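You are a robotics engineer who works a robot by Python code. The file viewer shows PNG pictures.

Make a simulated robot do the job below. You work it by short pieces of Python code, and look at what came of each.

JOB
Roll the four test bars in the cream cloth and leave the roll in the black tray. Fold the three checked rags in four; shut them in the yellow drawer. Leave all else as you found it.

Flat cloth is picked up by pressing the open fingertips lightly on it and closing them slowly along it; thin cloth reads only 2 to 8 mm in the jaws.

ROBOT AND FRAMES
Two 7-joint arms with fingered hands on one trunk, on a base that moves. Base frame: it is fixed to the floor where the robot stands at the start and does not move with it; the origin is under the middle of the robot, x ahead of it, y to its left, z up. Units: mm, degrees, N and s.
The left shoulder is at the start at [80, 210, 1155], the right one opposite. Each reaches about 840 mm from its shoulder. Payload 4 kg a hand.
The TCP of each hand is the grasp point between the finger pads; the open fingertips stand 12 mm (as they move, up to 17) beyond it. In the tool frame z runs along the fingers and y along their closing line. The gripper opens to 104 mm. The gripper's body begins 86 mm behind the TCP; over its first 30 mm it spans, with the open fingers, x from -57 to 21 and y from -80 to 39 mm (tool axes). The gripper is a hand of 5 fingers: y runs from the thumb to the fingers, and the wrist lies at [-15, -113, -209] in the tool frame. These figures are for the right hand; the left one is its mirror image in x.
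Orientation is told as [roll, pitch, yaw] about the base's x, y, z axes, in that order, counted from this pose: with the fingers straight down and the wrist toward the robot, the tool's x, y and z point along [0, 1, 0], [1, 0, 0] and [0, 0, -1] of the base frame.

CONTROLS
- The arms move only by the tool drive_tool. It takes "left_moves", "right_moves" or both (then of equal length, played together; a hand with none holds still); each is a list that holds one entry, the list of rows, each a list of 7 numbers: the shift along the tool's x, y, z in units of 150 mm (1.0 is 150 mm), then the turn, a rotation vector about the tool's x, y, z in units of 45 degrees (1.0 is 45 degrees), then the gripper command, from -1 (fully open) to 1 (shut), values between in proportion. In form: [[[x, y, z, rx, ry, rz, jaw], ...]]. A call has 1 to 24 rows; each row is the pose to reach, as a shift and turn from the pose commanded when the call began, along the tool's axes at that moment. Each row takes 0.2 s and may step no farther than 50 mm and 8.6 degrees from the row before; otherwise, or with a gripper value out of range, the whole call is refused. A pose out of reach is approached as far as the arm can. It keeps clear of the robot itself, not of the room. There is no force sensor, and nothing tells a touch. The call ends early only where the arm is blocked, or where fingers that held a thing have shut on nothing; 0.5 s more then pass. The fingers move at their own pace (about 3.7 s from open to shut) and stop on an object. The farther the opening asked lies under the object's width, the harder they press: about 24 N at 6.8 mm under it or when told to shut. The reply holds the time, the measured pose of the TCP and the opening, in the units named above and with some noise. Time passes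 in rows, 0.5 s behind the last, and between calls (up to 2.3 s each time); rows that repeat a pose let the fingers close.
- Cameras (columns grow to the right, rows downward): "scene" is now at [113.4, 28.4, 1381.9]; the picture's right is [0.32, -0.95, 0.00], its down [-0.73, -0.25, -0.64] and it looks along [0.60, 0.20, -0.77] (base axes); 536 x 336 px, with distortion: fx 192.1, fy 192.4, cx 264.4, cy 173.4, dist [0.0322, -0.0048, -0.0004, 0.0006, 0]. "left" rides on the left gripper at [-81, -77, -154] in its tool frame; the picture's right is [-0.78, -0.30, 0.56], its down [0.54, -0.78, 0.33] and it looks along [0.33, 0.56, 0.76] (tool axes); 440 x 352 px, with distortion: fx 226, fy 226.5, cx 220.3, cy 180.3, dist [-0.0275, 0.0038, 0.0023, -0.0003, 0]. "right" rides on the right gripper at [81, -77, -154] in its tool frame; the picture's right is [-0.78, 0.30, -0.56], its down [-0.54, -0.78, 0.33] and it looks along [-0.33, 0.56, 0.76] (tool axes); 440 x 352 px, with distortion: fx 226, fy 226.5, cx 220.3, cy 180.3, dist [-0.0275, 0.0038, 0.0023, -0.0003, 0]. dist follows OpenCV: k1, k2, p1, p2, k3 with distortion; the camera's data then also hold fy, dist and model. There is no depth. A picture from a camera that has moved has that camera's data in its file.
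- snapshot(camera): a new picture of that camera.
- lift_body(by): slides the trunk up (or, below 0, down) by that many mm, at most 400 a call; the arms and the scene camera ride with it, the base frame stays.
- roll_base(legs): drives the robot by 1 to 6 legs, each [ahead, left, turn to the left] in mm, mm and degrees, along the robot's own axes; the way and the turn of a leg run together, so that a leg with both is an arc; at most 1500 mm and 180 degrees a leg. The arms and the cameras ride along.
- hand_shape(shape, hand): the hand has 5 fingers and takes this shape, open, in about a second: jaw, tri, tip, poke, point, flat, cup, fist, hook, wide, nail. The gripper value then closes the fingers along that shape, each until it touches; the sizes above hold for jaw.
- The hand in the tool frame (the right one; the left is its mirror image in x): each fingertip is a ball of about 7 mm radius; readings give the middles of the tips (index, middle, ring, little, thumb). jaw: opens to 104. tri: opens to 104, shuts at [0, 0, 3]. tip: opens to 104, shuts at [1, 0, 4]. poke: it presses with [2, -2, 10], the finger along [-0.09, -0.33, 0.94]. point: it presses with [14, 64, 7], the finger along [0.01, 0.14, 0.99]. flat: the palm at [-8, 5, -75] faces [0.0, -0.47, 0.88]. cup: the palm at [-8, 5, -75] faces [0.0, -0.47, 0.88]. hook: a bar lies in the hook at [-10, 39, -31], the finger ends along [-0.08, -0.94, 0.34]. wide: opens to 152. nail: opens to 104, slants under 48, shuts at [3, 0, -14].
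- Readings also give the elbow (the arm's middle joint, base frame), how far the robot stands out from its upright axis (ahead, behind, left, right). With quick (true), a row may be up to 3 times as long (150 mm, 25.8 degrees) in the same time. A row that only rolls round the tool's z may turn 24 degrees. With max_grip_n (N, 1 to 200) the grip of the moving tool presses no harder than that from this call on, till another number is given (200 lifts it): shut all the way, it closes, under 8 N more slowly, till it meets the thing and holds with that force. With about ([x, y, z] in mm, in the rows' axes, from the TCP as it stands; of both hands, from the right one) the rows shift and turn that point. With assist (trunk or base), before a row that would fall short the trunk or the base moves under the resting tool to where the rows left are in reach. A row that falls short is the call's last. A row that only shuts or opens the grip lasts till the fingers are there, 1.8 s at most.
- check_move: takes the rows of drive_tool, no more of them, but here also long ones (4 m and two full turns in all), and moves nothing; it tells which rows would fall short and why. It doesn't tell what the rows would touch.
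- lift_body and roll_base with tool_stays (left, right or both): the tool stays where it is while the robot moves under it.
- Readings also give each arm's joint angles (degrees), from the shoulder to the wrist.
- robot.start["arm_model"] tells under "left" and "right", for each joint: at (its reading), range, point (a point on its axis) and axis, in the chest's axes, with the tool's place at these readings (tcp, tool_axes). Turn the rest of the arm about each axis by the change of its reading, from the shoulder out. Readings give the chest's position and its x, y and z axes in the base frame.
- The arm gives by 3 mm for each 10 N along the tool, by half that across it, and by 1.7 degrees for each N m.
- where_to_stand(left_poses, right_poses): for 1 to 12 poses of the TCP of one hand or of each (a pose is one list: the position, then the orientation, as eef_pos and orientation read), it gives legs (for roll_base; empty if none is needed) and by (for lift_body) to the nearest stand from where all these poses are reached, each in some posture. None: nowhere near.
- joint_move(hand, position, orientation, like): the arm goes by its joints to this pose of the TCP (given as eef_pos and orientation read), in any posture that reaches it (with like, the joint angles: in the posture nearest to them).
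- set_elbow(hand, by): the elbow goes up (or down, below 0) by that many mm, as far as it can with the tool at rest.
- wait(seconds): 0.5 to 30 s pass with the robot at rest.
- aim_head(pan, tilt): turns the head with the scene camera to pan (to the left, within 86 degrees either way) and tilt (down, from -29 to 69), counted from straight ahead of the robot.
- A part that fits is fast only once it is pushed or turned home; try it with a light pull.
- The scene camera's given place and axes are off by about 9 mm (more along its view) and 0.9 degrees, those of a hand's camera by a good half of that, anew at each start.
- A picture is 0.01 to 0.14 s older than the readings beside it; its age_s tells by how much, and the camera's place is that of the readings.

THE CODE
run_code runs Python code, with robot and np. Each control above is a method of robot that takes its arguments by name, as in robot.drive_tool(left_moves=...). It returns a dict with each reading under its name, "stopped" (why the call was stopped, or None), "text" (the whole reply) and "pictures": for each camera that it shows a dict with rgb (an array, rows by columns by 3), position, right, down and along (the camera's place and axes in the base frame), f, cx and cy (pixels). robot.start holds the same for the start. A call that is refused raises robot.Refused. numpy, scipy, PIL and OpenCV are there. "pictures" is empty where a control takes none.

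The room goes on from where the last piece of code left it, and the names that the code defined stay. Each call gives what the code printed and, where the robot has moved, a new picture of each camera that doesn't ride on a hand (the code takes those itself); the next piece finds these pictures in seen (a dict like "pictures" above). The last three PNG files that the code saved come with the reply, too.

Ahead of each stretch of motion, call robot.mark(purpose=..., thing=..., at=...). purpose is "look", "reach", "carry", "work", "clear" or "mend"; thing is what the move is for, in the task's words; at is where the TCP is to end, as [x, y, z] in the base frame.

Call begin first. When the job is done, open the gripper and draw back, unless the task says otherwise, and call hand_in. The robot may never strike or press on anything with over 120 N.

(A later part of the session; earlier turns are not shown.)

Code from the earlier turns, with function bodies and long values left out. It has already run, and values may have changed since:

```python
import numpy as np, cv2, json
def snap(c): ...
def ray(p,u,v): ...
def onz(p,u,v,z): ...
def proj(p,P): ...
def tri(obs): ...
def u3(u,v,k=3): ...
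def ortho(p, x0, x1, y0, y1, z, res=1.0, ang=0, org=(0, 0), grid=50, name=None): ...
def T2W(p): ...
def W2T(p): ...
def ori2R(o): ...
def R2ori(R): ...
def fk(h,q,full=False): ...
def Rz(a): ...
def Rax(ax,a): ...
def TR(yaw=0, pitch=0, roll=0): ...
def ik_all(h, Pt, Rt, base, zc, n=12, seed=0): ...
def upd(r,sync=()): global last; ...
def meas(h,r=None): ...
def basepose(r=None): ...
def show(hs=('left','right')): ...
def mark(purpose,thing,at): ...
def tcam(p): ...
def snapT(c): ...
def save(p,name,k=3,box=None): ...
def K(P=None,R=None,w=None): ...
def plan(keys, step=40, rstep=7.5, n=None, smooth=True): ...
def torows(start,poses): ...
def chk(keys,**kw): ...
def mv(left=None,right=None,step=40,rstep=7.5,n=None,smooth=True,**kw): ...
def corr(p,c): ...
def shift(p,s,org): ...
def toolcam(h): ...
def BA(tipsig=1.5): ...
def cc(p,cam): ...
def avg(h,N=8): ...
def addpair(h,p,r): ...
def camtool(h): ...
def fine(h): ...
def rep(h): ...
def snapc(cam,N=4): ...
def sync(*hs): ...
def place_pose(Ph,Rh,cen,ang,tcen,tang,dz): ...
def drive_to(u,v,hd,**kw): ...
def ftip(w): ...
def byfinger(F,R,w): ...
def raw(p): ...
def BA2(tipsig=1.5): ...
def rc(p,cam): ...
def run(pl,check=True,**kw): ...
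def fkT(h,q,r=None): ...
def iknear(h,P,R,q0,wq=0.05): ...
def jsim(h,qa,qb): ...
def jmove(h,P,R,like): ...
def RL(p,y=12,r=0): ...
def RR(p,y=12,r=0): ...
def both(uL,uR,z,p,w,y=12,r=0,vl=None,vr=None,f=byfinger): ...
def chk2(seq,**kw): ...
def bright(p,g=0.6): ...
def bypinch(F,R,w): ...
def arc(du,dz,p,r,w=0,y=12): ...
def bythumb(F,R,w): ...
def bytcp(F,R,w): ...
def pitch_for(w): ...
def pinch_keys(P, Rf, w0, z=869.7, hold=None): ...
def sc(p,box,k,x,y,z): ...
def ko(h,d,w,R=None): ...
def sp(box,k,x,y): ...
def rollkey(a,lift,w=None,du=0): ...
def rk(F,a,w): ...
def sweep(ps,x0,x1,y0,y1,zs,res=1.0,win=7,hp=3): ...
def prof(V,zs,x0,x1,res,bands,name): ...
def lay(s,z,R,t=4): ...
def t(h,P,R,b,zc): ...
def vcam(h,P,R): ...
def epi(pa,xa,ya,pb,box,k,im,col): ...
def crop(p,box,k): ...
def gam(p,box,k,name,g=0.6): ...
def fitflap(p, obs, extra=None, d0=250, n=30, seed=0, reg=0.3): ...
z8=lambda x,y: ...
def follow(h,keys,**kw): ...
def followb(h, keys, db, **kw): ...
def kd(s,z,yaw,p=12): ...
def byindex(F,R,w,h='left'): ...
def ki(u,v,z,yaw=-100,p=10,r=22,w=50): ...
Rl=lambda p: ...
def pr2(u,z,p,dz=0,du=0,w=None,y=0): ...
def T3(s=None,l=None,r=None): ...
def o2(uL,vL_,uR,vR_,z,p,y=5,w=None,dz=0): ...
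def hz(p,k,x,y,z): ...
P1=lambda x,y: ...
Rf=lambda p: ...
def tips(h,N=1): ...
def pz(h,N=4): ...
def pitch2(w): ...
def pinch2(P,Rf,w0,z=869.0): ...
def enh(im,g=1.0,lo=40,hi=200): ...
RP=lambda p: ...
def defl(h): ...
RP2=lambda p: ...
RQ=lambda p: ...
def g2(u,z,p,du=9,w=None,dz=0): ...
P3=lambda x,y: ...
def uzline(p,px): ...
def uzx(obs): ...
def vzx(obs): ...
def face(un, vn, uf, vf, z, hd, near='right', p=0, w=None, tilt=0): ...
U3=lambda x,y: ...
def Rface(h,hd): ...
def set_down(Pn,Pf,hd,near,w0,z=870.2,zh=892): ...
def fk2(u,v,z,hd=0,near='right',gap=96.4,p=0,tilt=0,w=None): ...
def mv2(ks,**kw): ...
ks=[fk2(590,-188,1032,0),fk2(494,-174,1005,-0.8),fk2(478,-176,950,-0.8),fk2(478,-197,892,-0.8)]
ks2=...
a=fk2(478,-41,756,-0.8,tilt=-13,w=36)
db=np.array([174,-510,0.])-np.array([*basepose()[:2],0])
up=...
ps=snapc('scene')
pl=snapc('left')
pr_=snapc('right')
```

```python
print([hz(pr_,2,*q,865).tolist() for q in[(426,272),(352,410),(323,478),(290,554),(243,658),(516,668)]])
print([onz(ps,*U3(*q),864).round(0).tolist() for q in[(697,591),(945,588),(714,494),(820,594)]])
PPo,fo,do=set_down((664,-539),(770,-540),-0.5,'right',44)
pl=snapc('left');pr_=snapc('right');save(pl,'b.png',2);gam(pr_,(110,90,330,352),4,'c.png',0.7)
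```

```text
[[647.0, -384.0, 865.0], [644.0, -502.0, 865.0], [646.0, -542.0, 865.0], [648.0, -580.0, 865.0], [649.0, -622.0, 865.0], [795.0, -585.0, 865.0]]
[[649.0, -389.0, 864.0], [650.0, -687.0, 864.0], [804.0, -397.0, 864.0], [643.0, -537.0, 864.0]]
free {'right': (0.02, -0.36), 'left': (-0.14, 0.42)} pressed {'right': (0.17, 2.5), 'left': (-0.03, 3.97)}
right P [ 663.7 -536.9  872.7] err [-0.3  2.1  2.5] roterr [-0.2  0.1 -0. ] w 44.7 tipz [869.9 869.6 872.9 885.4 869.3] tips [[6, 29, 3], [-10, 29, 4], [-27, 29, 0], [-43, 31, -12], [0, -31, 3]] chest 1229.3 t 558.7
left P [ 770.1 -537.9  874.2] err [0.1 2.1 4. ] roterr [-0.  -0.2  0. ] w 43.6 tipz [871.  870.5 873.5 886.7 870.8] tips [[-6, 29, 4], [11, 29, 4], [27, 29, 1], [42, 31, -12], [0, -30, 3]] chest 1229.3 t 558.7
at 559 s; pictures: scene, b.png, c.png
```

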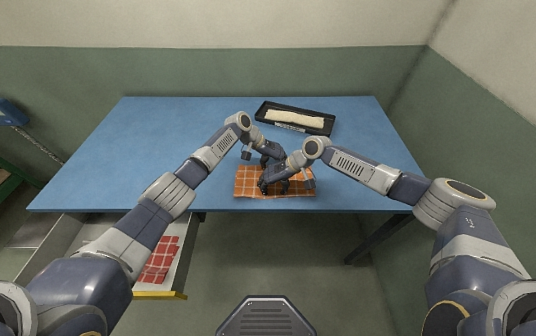

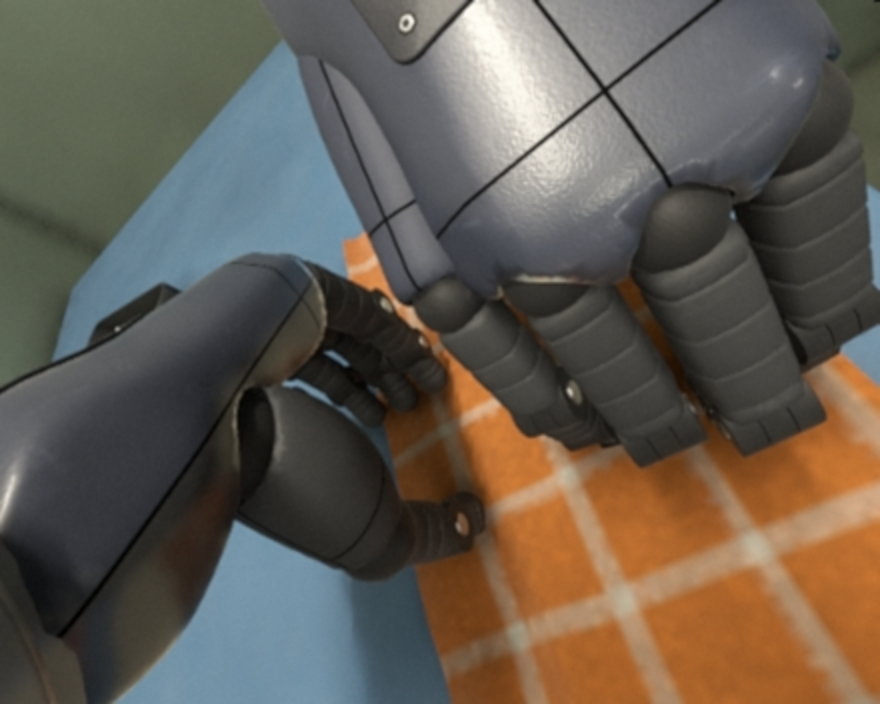

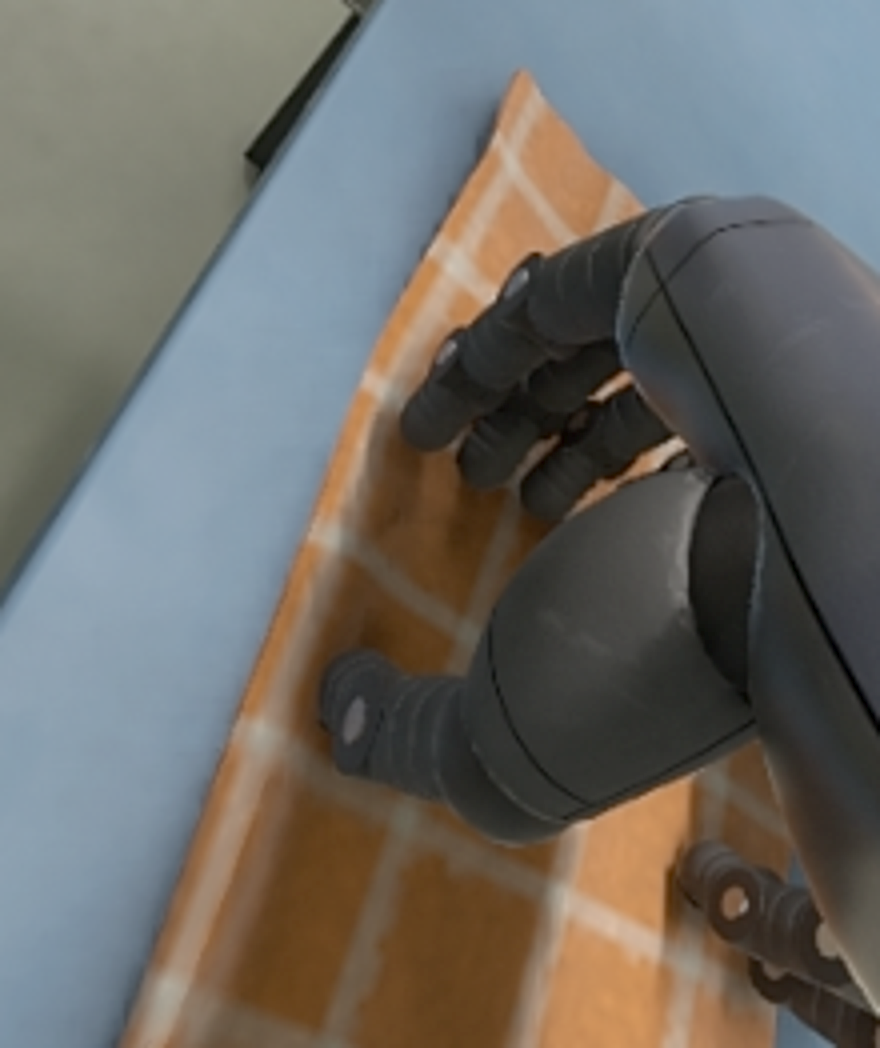

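```python
mv(**{h:pinch2(PPo[h],(lambda p,h=h:Rface(h,-0.5)(p+0.2)),44,870.0) for h in PPo},smooth=False,max_grip_n=14)
for h in PPo: rep(h)
ps=snapc('scene');pl=snapc('left');pr_=snapc('right');gam(ps,(220,140,340,220),10,'a.png',0.8);save(pl,'b.png',2);gam(pr_,(110,90,330,352),4,'c.png',0.7)
```

```text
right P [ 664.6 -537.   871.3] err [0.6 2.  1.8] roterr [-0.3 -0.2 -0.1] w 12.5 tipz [869.3 868.9 871.7 883.8 871.7] tips [[5, 11, 3], [-11, 12, 3], [-27, 11, 0], [-43, 11, -12], [4, -5, -1]] chest 1229.2 t 561.4
left P [ 769.1 -538.9  872.9] err [-0.9  1.1  3.4] roterr [-0.1 -0.2 -0.2] w 10.6 tipz [870.7 870.4 873.7 886.  871.9] tips [[-6, 12, 3], [11, 12, 3], [27, 7, 0], [42, 9, -12], [-1, -4, 1]] chest 1229.2 t 561.4
at 561 s; pictures: scene, a.png, b.png, c.png
```

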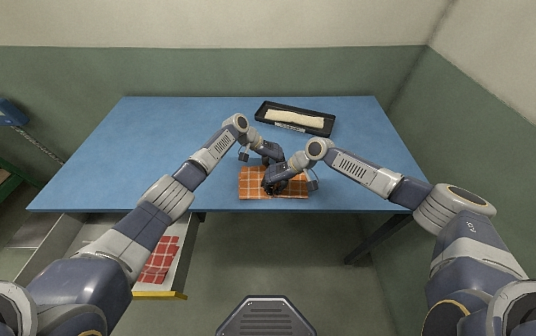

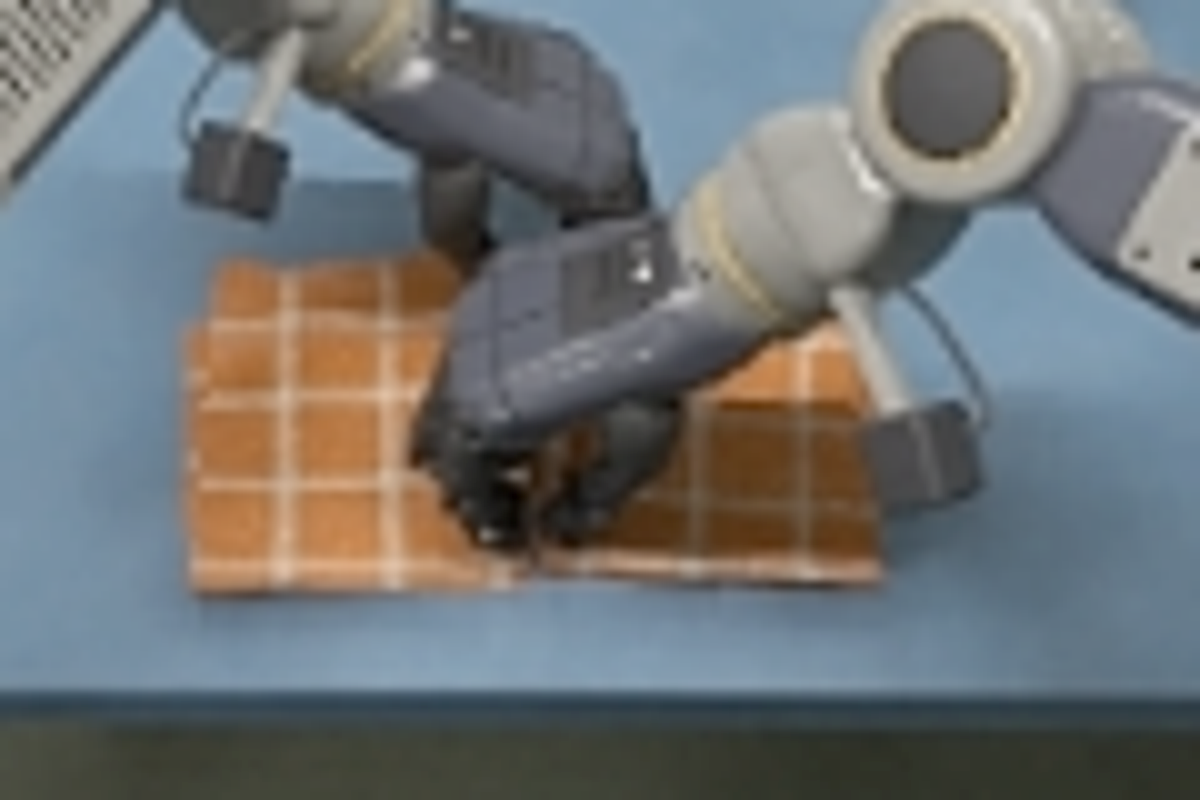

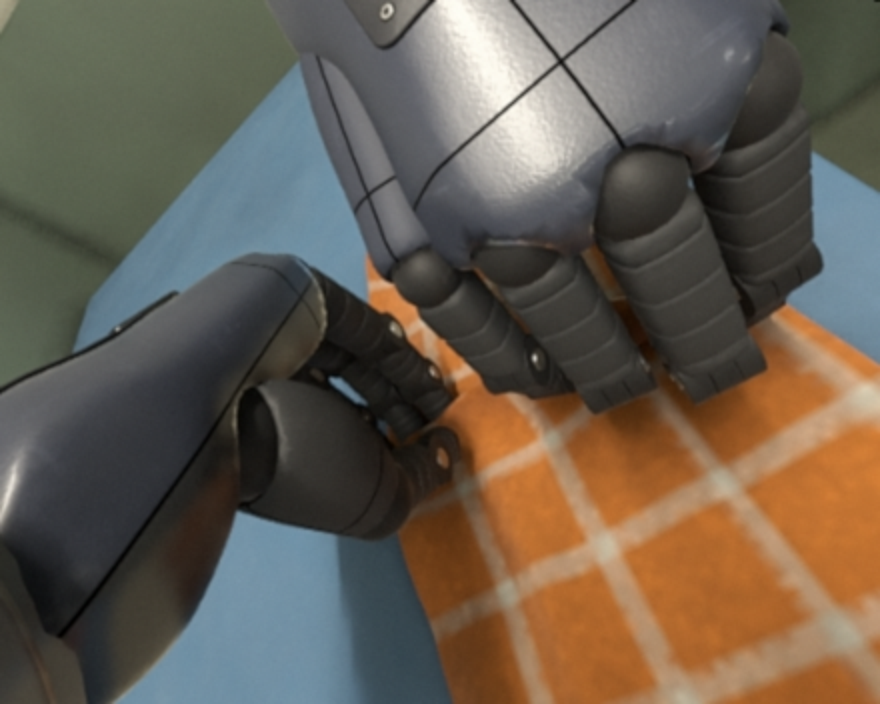

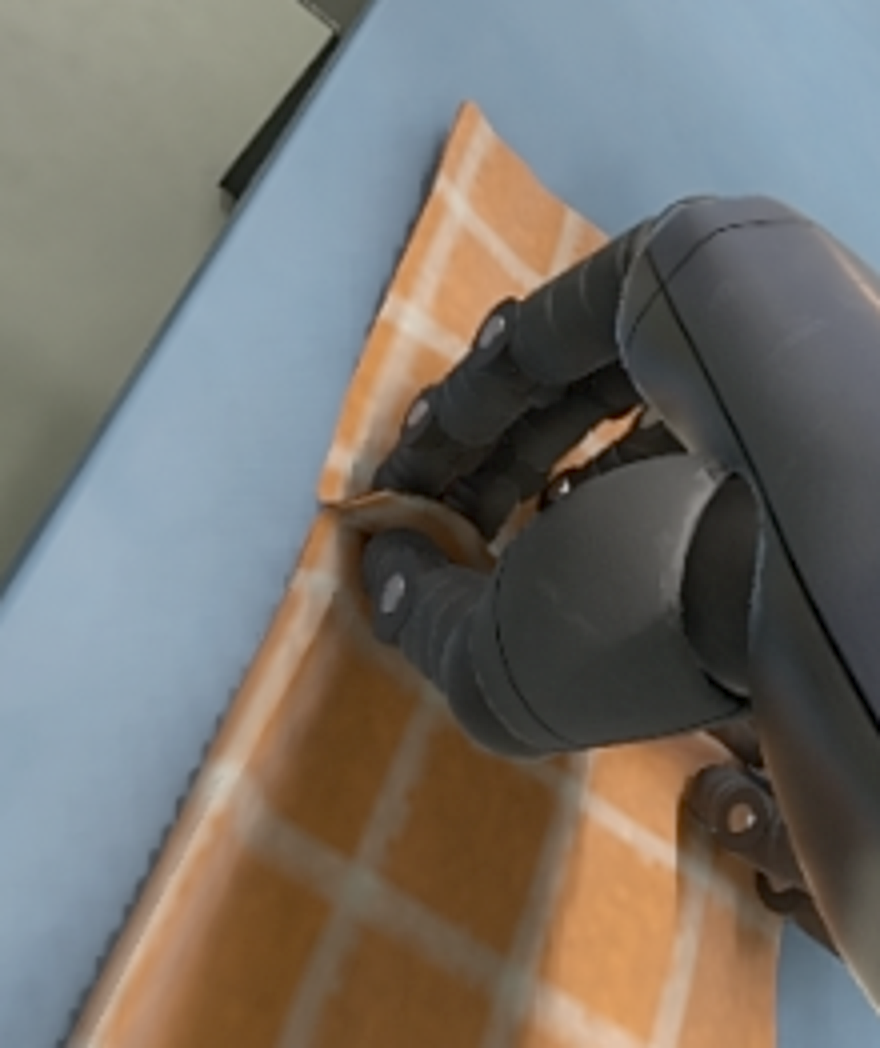

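```python
mark('work','orange checked rag: second fold',[637,-535,1038])
mv2([fk2(717,-539.5,893,-0.5,gap=106,p=-4),fk2(713,-539,965,-0.5,gap=106,p=-2),fk2(690,-535,1040,-0.5,gap=106)],step=[8,20,22])
show()
ps=snapc('scene');pl=snapc('left');pr_=snapc('right');gam(ps,(215,100,345,220),8,'a.png',0.8);save(pl,'b.png',2);gam(pr_,(110,90,330,352),4,'c.png',0.7)
```

```text
([4, 74, -46, 51, 78, -88, -53], 'err', np.float64(0.0), 'margin', 27, 'elb', [534.0, -260.0, 1133.0], 'wrist', [759.0, -422.0, 1249.0])
([33, 84, -80, 87, 106, -70, -39], 'err', np.float64(0.0), 'margin', 40, 'elb', [489.0, -896.0, 1195.0], 'wrist', [651.0, -648.0, 1249.0])
t 564.9 base [ 172.  -503.8    0. ] chest z 1228.4
left P [ 742.5 -532.6 1040.8] ori [ -0.1  -0.1 -90.5] err [-0.5  2.8  0.8] w 7.7 q [4.8, 73.7, -46.1, 52.9, 78.4, -88.9, -51.6] elb [ 533. -255. 1131.]
right P [ 637.  -532.7 1040.4] ori [-0.1 -0.1 89.4] err [-0.   1.8  0.4] w 5.5 q [33.7, 84.2, -79.3, 88.5, 105.6, -70.3, -37.7] elb [ 487. -895. 1195.]
at 566 s; pictures: scene, a.png, b.png, c.png
```

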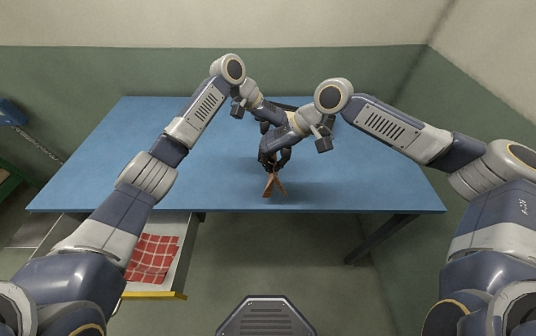

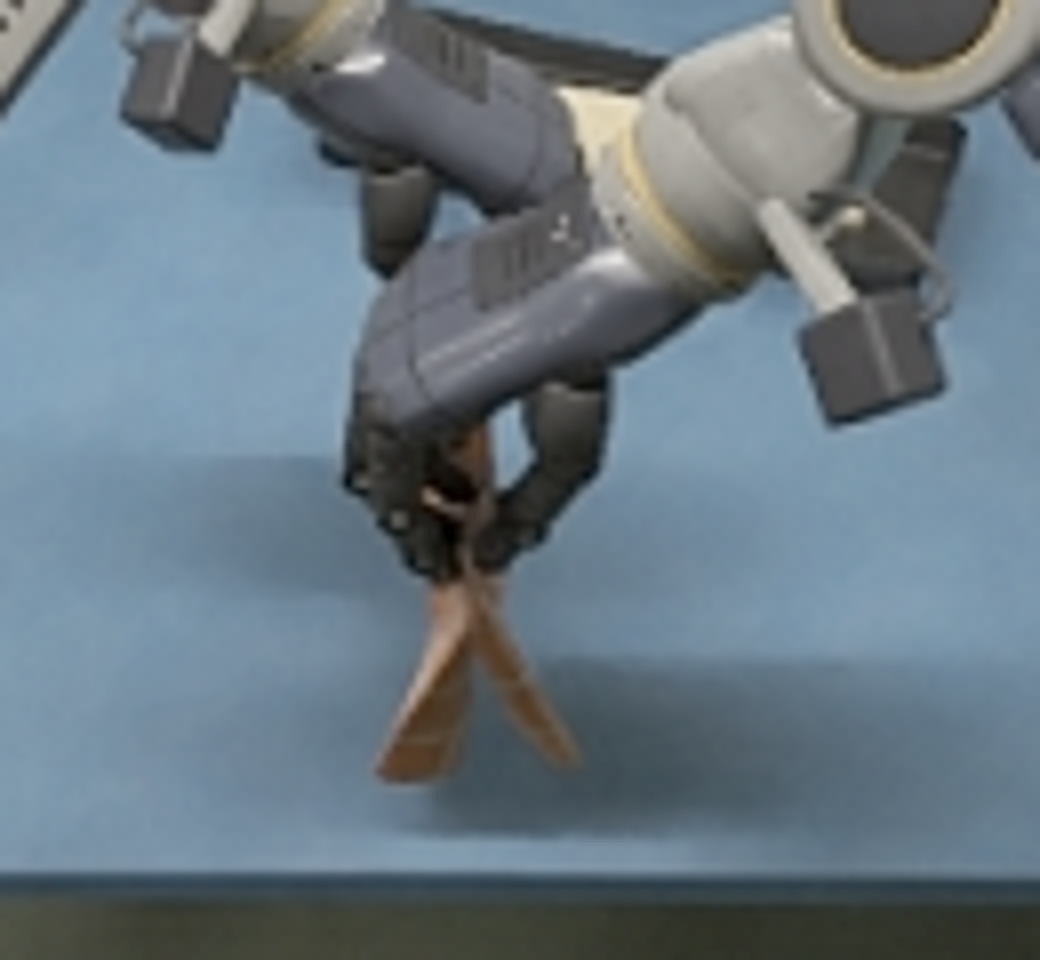

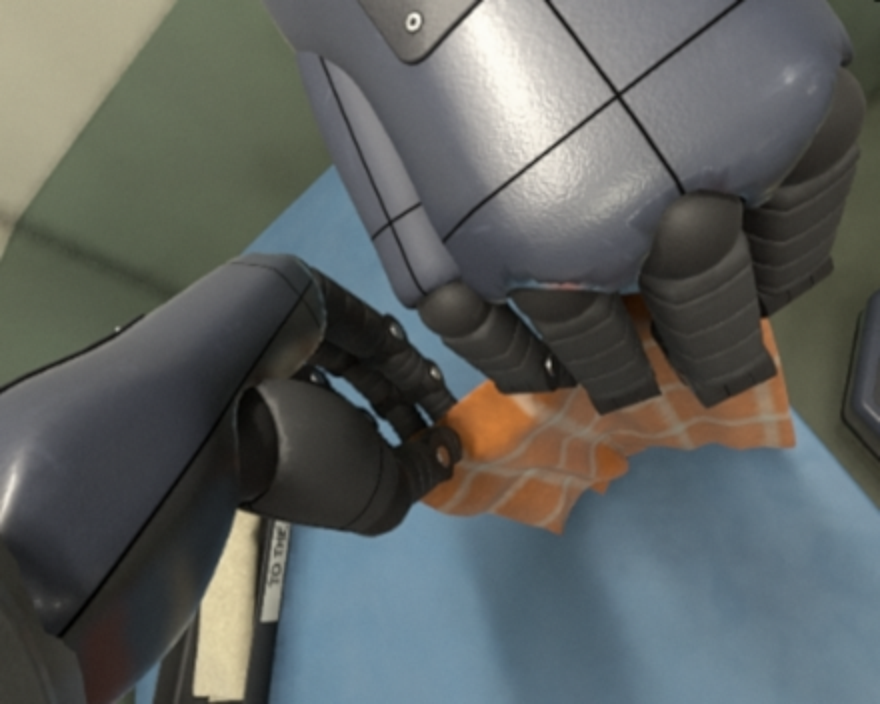

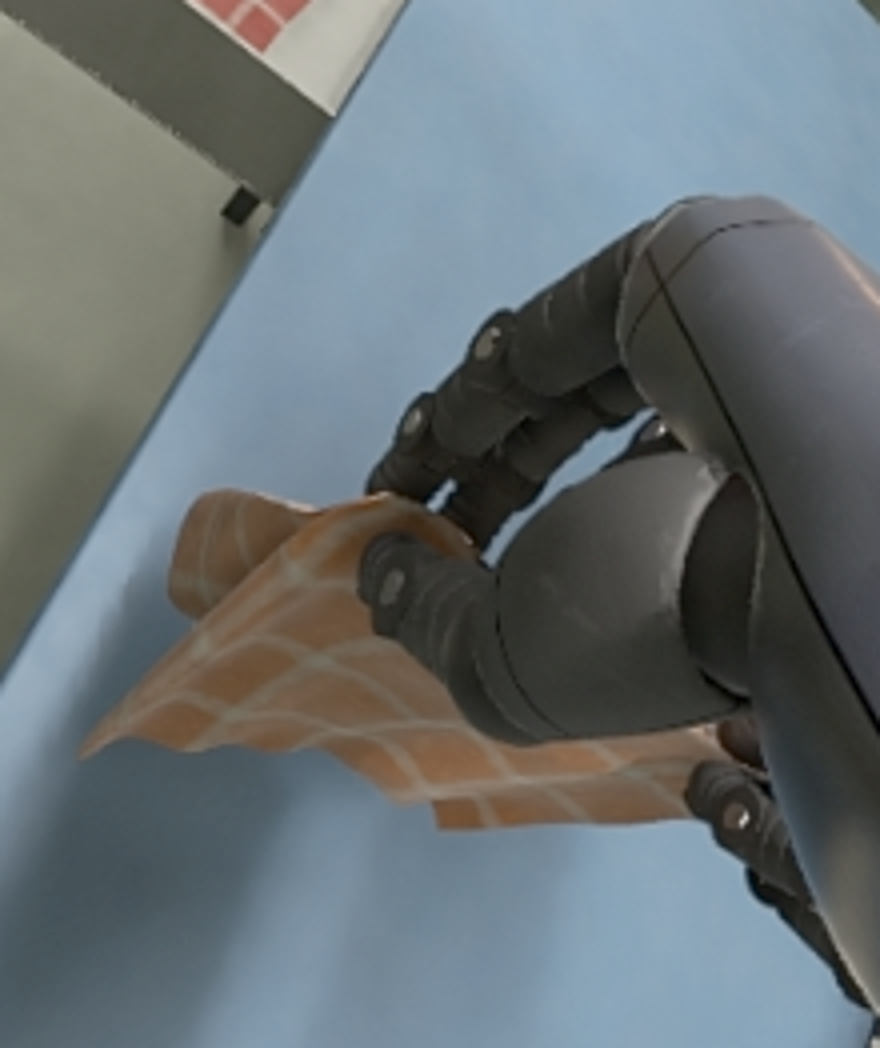

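```python
mark('carry','orange checked rag: into the yellow drawer',[425,-38,770])
drive_to(172,-175,0)
G=106
ks=[fk2(590,-188,1036,-0.6,gap=G),fk2(494,-172,1012,-0.8,gap=G),fk2(478,-172,960,-0.8,gap=G),fk2(478,-192,906,-0.8,gap=G)]
mv2(ks,step=[28,28,22,18])
show()
ps=snapc('scene');pl=snapc('left');pr_=snapc('right');gam(ps,(190,180,350,320),7,'a.png',0.8);save(pl,'b.png',2);save(pr_,'c.png',2)
```

```text
leg [  0.  328.8   0. ]
([30, 33, -67, 105, 58, -86, -37], 'err', np.float64(0.0), 'margin', 19, 'elb', [382.0, 128.0, 974.0], 'wrist', [548.0, -80.0, 1115.0])
([45, 72, -114, 127, 63, -46, -3], 'err', np.float64(0.0), 'margin', 17, 'elb', [442.0, -604.0, 1142.0], 'wrist', [438.0, -305.0, 1115.0])
t 574.3 base [ 171.9 -173.2   -0.5] chest z 1229.0
left P [ 530.2 -193.7  905.2] ori [ -0.1   0.  -90.6] err [-0.8 -1.  -0.8] w 7.7 q [29.0, 32.8, -66.3, 104.8, 56.7, -86.0, -36.8] elb [380. 128. 972.]
right P [ 425.5 -191.6  906. ] ori [-0.   0.1 89.2] err [ 0.5 -0.3 -0. ] w 4.2 q [45.8, 72.5, -114.5, 127.1, 63.0, -45.4, -3.2] elb [ 438. -603. 1147.]
at 576 s; pictures: scene, a.png, b.png, c.png
```

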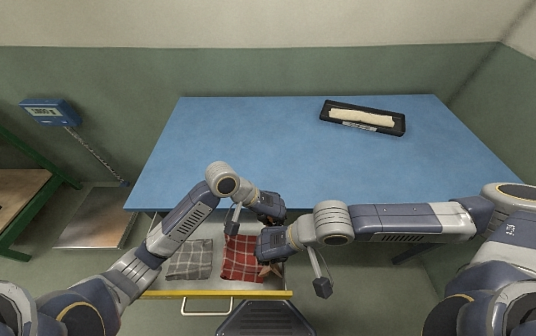

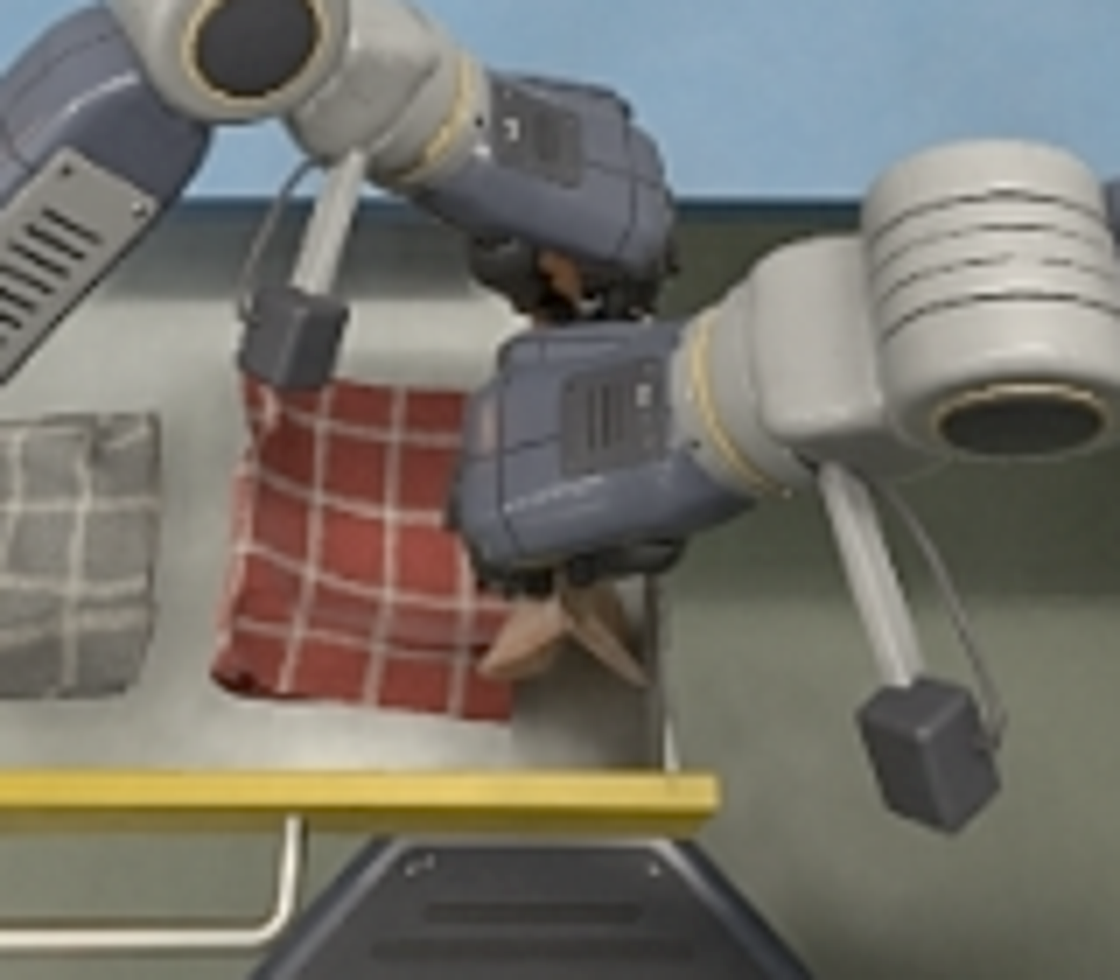

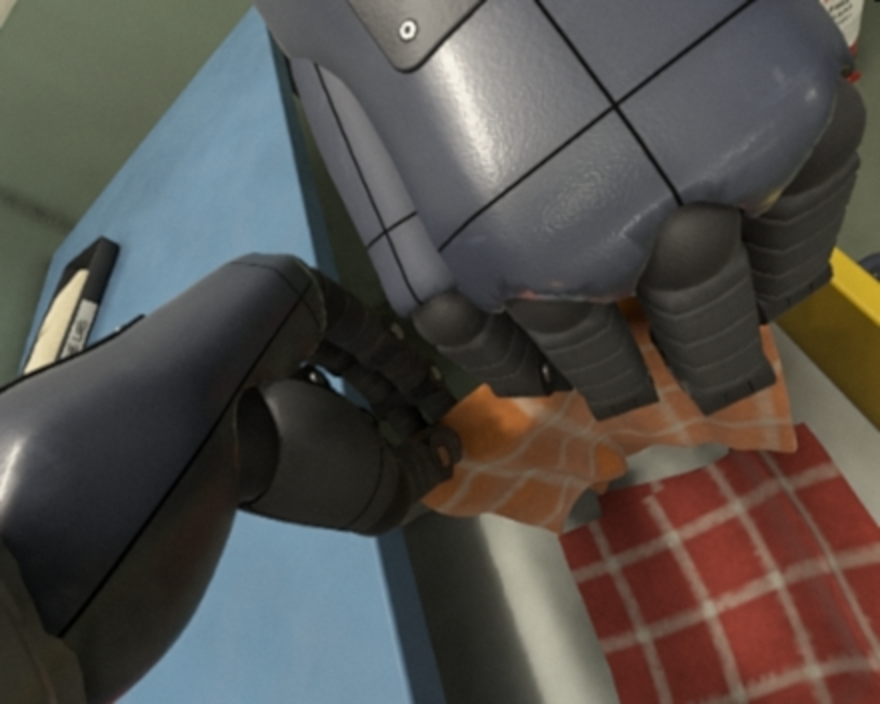

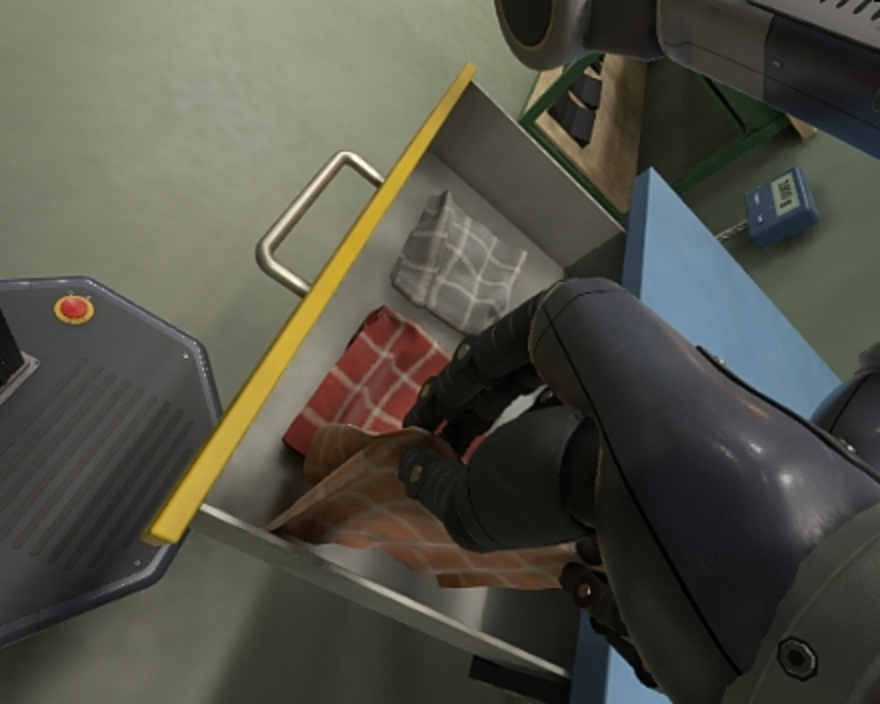

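```python
bx=(190,180,350,320)
print(tri([(pr_,*P1(383,307)),(ps,*sp(bx,7,214,676))]),tri([(pr_,*P1(283,441)),(ps,*sp(bx,7,510,720))]),tri([(pr_,*P1(447,191)),(pr_,*P1(447,191))]) if 0 else '')
ks2=[fk2(478,-174,892,-0.8,gap=G),fk2(478,-128,868,-0.8,gap=G,tilt=-3),fk2(478,-84,830,-0.8,gap=G,tilt=-8),fk2(478,-48,792,-0.8,gap=G,tilt=-12),fk2(478,-22,770,-0.8,gap=G,tilt=-14)]
mv2(ks2,step=17)
show()
ps=snapc('scene');pl=snapc('left');pr_=snapc('right');gam(ps,(150,190,310,320),7,'a.png',0.8);save(pl,'b.png',2);save(pr_,'c.png',2)
```

```text
(array([414.6, -25.4, 751.7]), [0.2, 0.2]) (array([ 396.9, -164.6,  741.4]), [0.1, 0.1]) 
([76, 13, -68, 83, 63, -96, -97], 'err', np.float64(0.0), 'margin', 19, 'elb', [250.0, 100.0, 936.0], 'wrist', [548.0, 138.0, 946.0])
([-8, 55, -102, 83, 51, -53, 12], 'err', np.float64(0.0), 'margin', 23, 'elb', [501.0, -369.0, 1062.0], 'wrist', [439.0, -81.0, 1001.0])
t 580.1 base [ 171.9 -173.2   -0.5] chest z 1228.4
left P [531.4 -24.1 769. ] ori [  0.3 -14.2 -90.9] err [ 0.4 -1.4 -1. ] w 7.7 q [78.4, 13.5, -72.0, 83.8, 63.6, -94.7, -96.7] elb [247. 103. 935.]
right P [426.9 -22.2 769.3] ori [ 0.2 13.9 89.4] err [ 1.9 -1.  -0.7] w 4.2 q [-7.4, 55.2, -102.2, 83.4, 51.3, -53.4, 11.1] elb [ 500. -371. 1061.]
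at 580 s; pictures: scene, a.png, b.png, c.png
```

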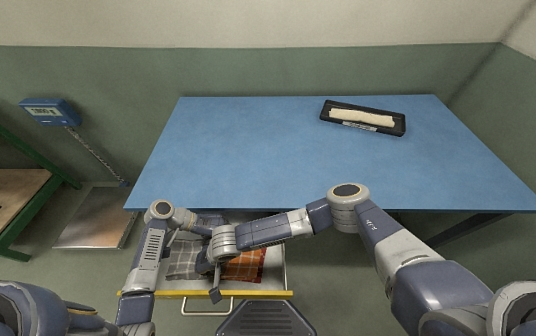

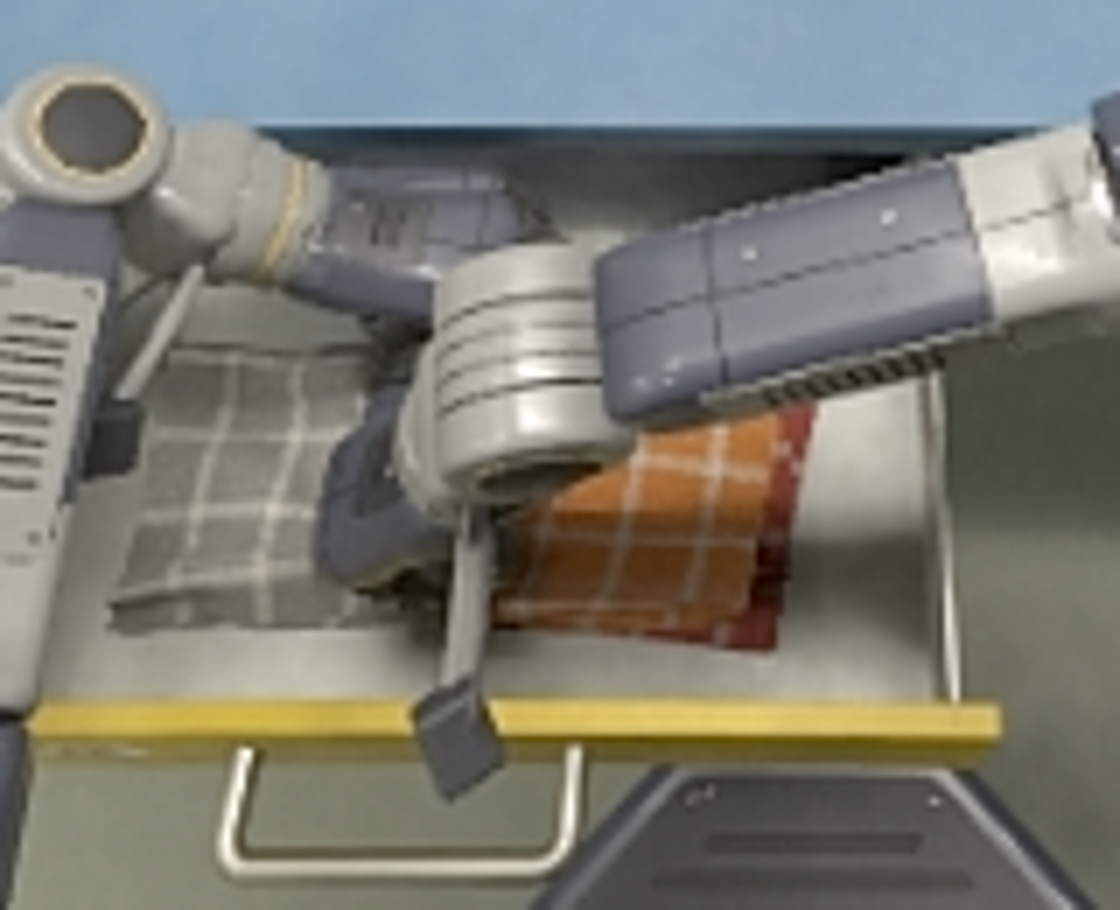

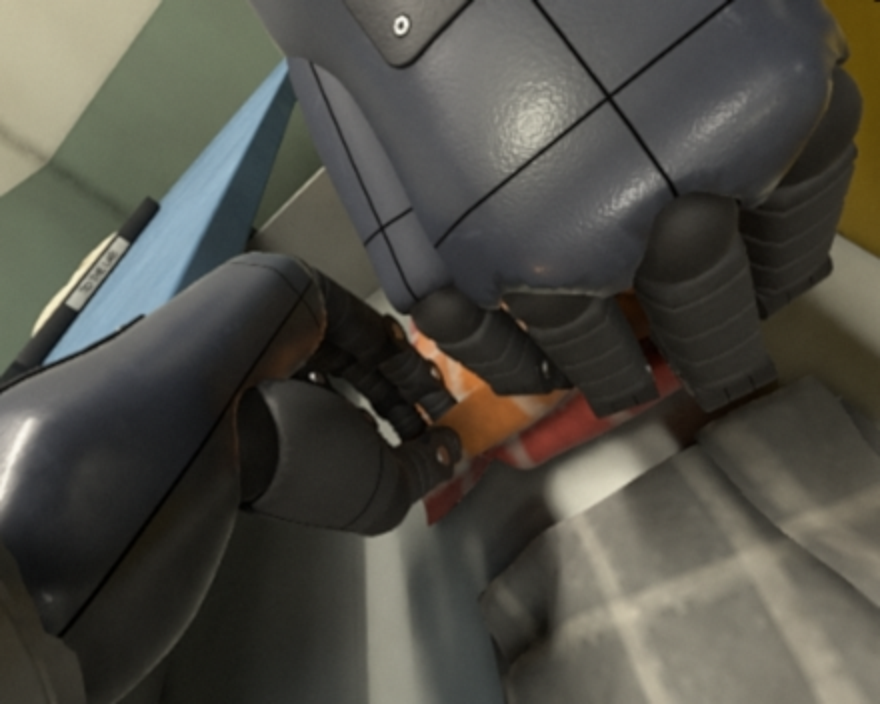

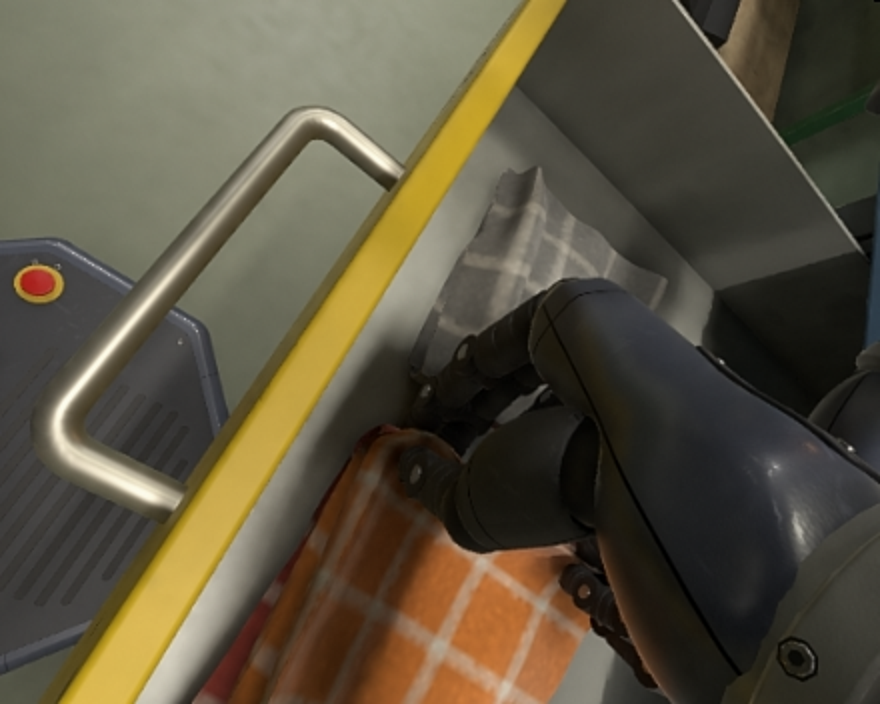

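```python
mark('clear','orange checked rag',[470,-330,985])
a=fk2(478,-21,772,-0.8,gap=G,tilt=-13,w=36)
mv(left=[a[0]],right=[a[1]],smooth=False)
print(last['left_grip_width'],last['right_grip_width'])
u1=fk2(478,-20,806,-0.8,gap=G,tilt=-10,w=40);u2=fk2(478,-26,895,-0.8,gap=G,w=40)
L=[u1[0],u2[0],K((548,30,945),TR(-60,0,0),30),K((555,85,960),TR(-20,-8,0),14)]
R_=[u1[1],u2[1],K((440,-130,950),TR(68,0,0),50),K((500,-330,985),TR(25,-5,0),70)]
print(followb('left',L,(0,0)));print(followb('right',R_,(0,0)))
mv(left=L,right=R_,step=[12,28,35,40])
show()
ps=snapc('scene',8);gam(ps,(135,205,295,305),8,'a.png',0.8);pl=snapc('left');pr_=snapc('right');save(pl,'b.png',2);save(pr_,'c.png',2)
```

```text
26.4 24.6
([84, 8, -54, 129, 38, -97, -30], 'err', np.float64(0.0), 'margin', 12, 'elb', [240.0, 69.0, 930.0], 'wrist', [427.0, 147.0, 1151.0])
([84, 67, -103, 145, 42, -67, 38], 'err', np.float64(0.0), 'margin', 2, 'elb', [258.0, -663.0, 1118.0], 'wrist', [387.0, -399.0, 1184.0])
right hand would fall short: row 17, 18 (row 17: the arm would meet the robot's body; short by 26.0 mm and 5.0 degrees; the last pose is in reach with the trunk moved by 50.0 mm; with assist the robot looks for a place from which the rows are in reach)
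left fingertips at the last pose, as now bent (base frame): [[532.0, 232.0, 959.0], [533.0, 249.0, 959.0], [534.0, 266.0, 962.0], [535.0, 281.0, 975.0], [482.0, 241.0, 953.0]]
right fingertips at the last pose, as now bent (base frame): [[590.0, -151.0, 983.0], [601.0, -164.0, 983.0], [612.0, -175.0, 987.0], [624.0, -187.0, 1001.0], [556.0, -190.0, 980.0]]
Traceback (most recent call last):
  File "code230", line 9, in <module>
    mv(left=L,right=R_,step=[12,28,35,40])
    ~~^^^^^^^^^^^^^^^^^^^^^^^^^^^^^^^^^^^^
  File "code9", line 57, in mv
    return run(plan(keys,step,rstep,n,smooth),**kw)
  File "code39", line 8, in run
    print(r['text'][:700]);raise RuntimeError('not in reach; nothing moved')
                           ^^^^^^^^^^^^^^^^^^^^^^^^^^^^^^^^^^^^^^^^^^^^^^^^^
RuntimeError: not in reach; nothing moved
at 582 s; pictures: scene
```

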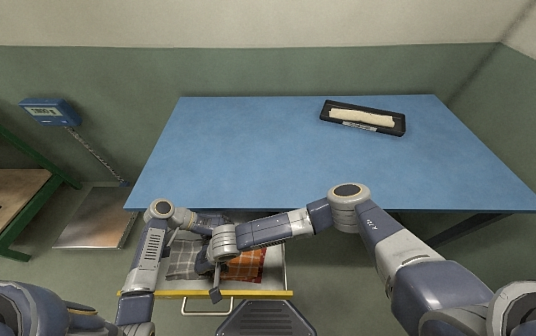

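```python
mark('clear','orange checked rag',[630,-340,975])
L=[u1[0],u2[0],K((560,30,945),TR(-60,0,0),30),K((585,90,960),TR(-20,-8,0),14)]
R_=[u1[1],u2[1],K((480,-150,950),TR(68,0,0),50),K((630,-340,975),TR(25,0,0),70)]
print(followb('left',L,(0,0)));print(followb('right',R_,(0,0)))
mv(left=L,right=R_,step=[12,28,35,40])
show()
ps=snapc('scene',8);gam(ps,(135,205,295,305),8,'a.png',0.8);pl=snapc('left');pr_=snapc('right');save(pl,'b.png',2);save(pr_,'c.png',2)
```

```text
([78, 16, -53, 124, 40, -92, -24], 'err', np.float64(0.0), 'margin', 13, 'elb', [252.0, 108.0, 936.0], 'wrist', [457.0, 152.0, 1151.0])
([62, 70, -88, 115, 56, -67, 28], 'err', np.float64(0.0), 'margin', 20, 'elb', [363.0, -642.0, 1124.0], 'wrist', [533.0, -402.0, 1184.0])
t 586.2 base [ 171.9 -173.2   -0.5] chest z 1228.2
left P [584.9  88.1 959.5] ori [ -0.2  -8.2 -20. ] err [-0.1 -1.9 -0.5] w 14.3 q [77.5, 14.7, -52.6, 124.3, 39.9, -92.5, -24.9] elb [251. 103. 935.]
right P [ 631.5 -341.5  975.6] ori [ 0.  -0.1 24.8] err [ 1.5 -1.5  0.6] w 70.6 q [62.6, 69.9, -87.7, 115.7, 55.9, -67.2, 27.9] elb [ 361. -643. 1124.]
at 586 s; pictures: scene, a.png, b.png, c.png
```

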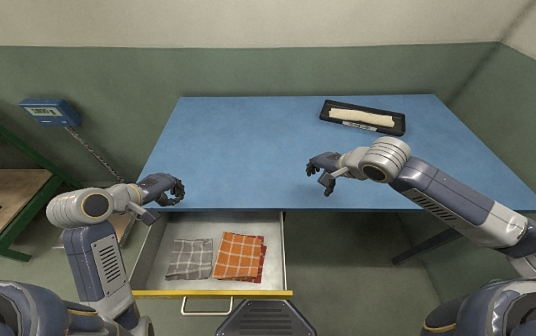

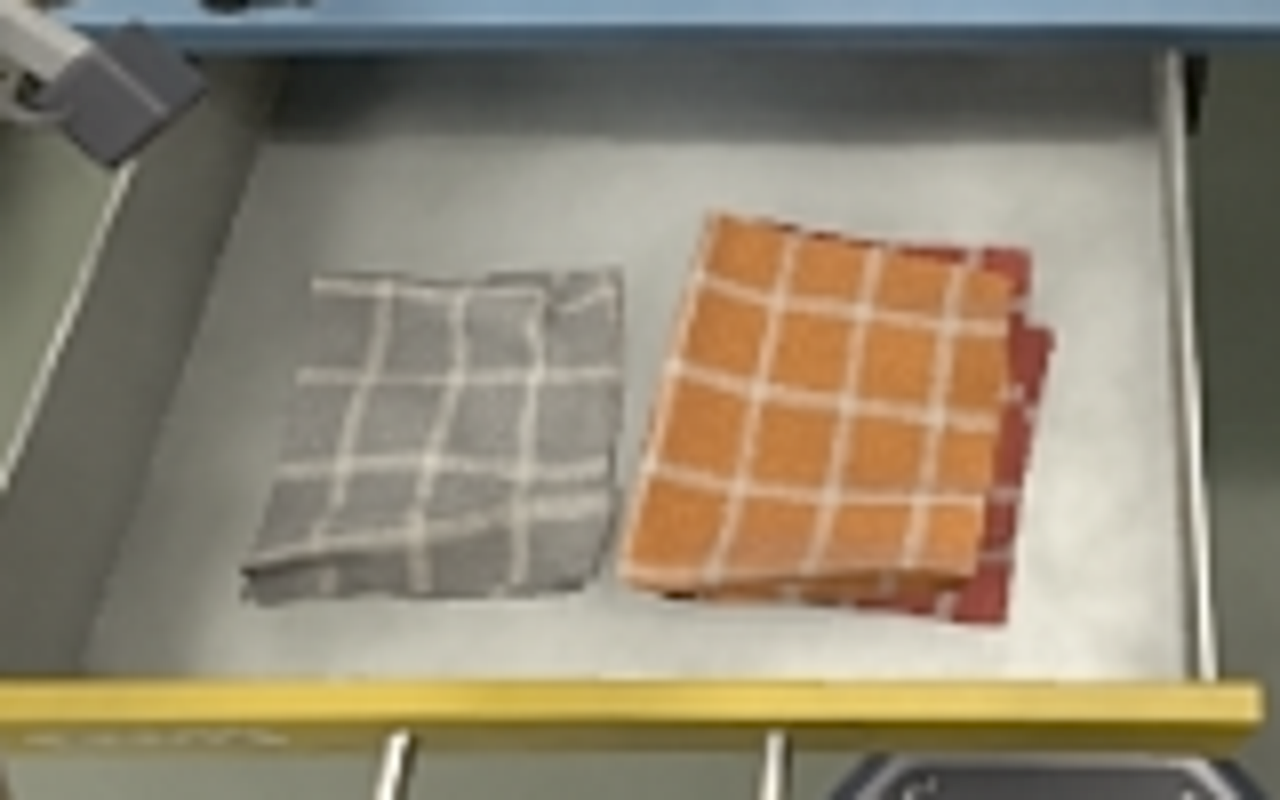

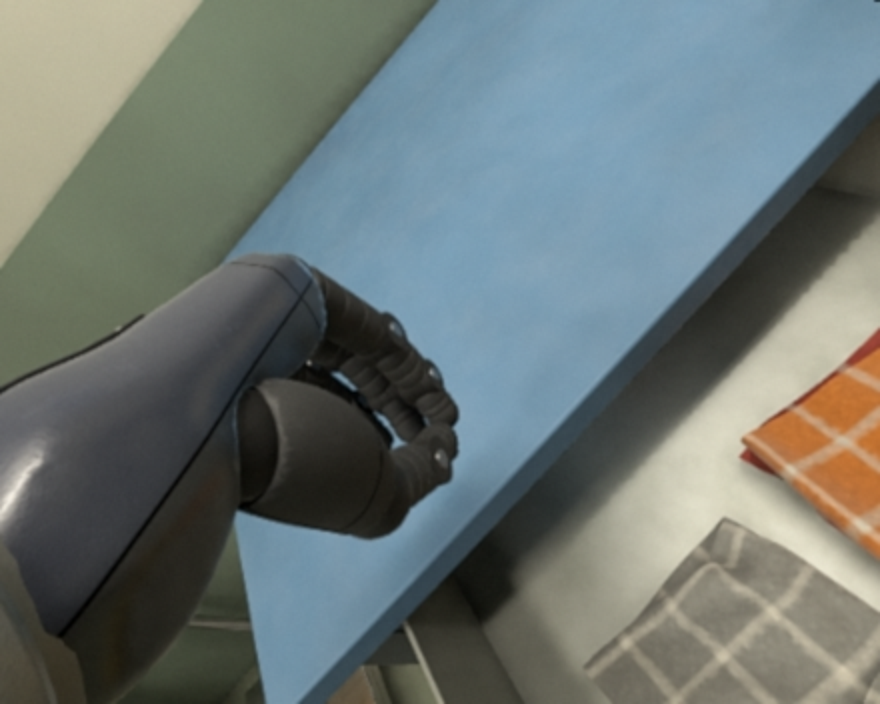

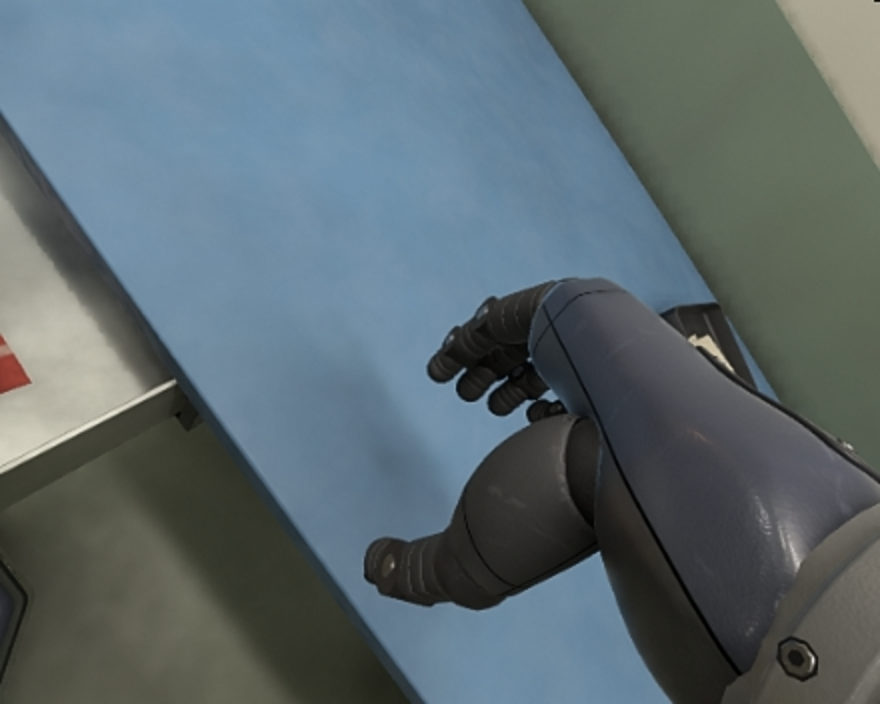

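```python
ortho(ps,370,600,-240,230,745,0.4,grid=50,name='a.png')
mark('reach','yellow drawer: front',[325,112,782])
drive_to(-45,-112,0)
show()
ps=snapc('scene',8);pl=snapc('left',6);pr_=snapc('right',6);save(pl,'b.png',3);save(pr_,'c.png',3)
RD=TR(-0.85,-52,0)
ks=[K((315,135,890),TR(-8,-30,0),4),K((318,114,800),RD,2),K((335,112,783),RD,0),K((594,108,783))]
for i in (1,3,4): print(followb('left',ks[:i],(0,0)))
```

```text
leg [-217.1   60.2    0.5]
t 588.5 base [ -45.3 -113.1    0.4] chest z 1228.2
left P [362.2 151.8 959.4] ori [ -0.2  -8.1 -19.4] err [-0.6  0.  -0.2] w 13.6 q [77.5, 14.8, -52.6, 124.2, 39.9, -92.5, -24.9] elb [ 28. 164. 935.]
right P [ 413.6 -277.2  975. ] ori [ 0.  -0.1 25.5] err [ 0.7 -0.2  0.3] w 70.6 q [62.7, 69.8, -87.7, 115.6, 55.8, -67.1, 27.7] elb [ 146. -581. 1124.]
([82, -37, -20, 124, 54, -75, -85], 'err', np.float64(0.1), 'margin', 19, 'elb', [-3.0, -97.0, 1001.0], 'wrist', [116.0, 178.0, 1015.0])
([91, -37, -15, 85, 89, -77, -131], 'err', np.float64(0.1), 'margin', 16, 'elb', [32.0, -101.0, 1001.0], 'wrist', [101.0, 131.0, 823.0])
([106, -11, -90, 69, 141, -20, -156], 'err', np.float64(58.1), 'margin', 1, 'elb', [28.0, 33.0, 935.0], 'wrist', [308.0, 97.0, 847.0])
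at 589 s; pictures: scene, a.png, b.png, c.png
```

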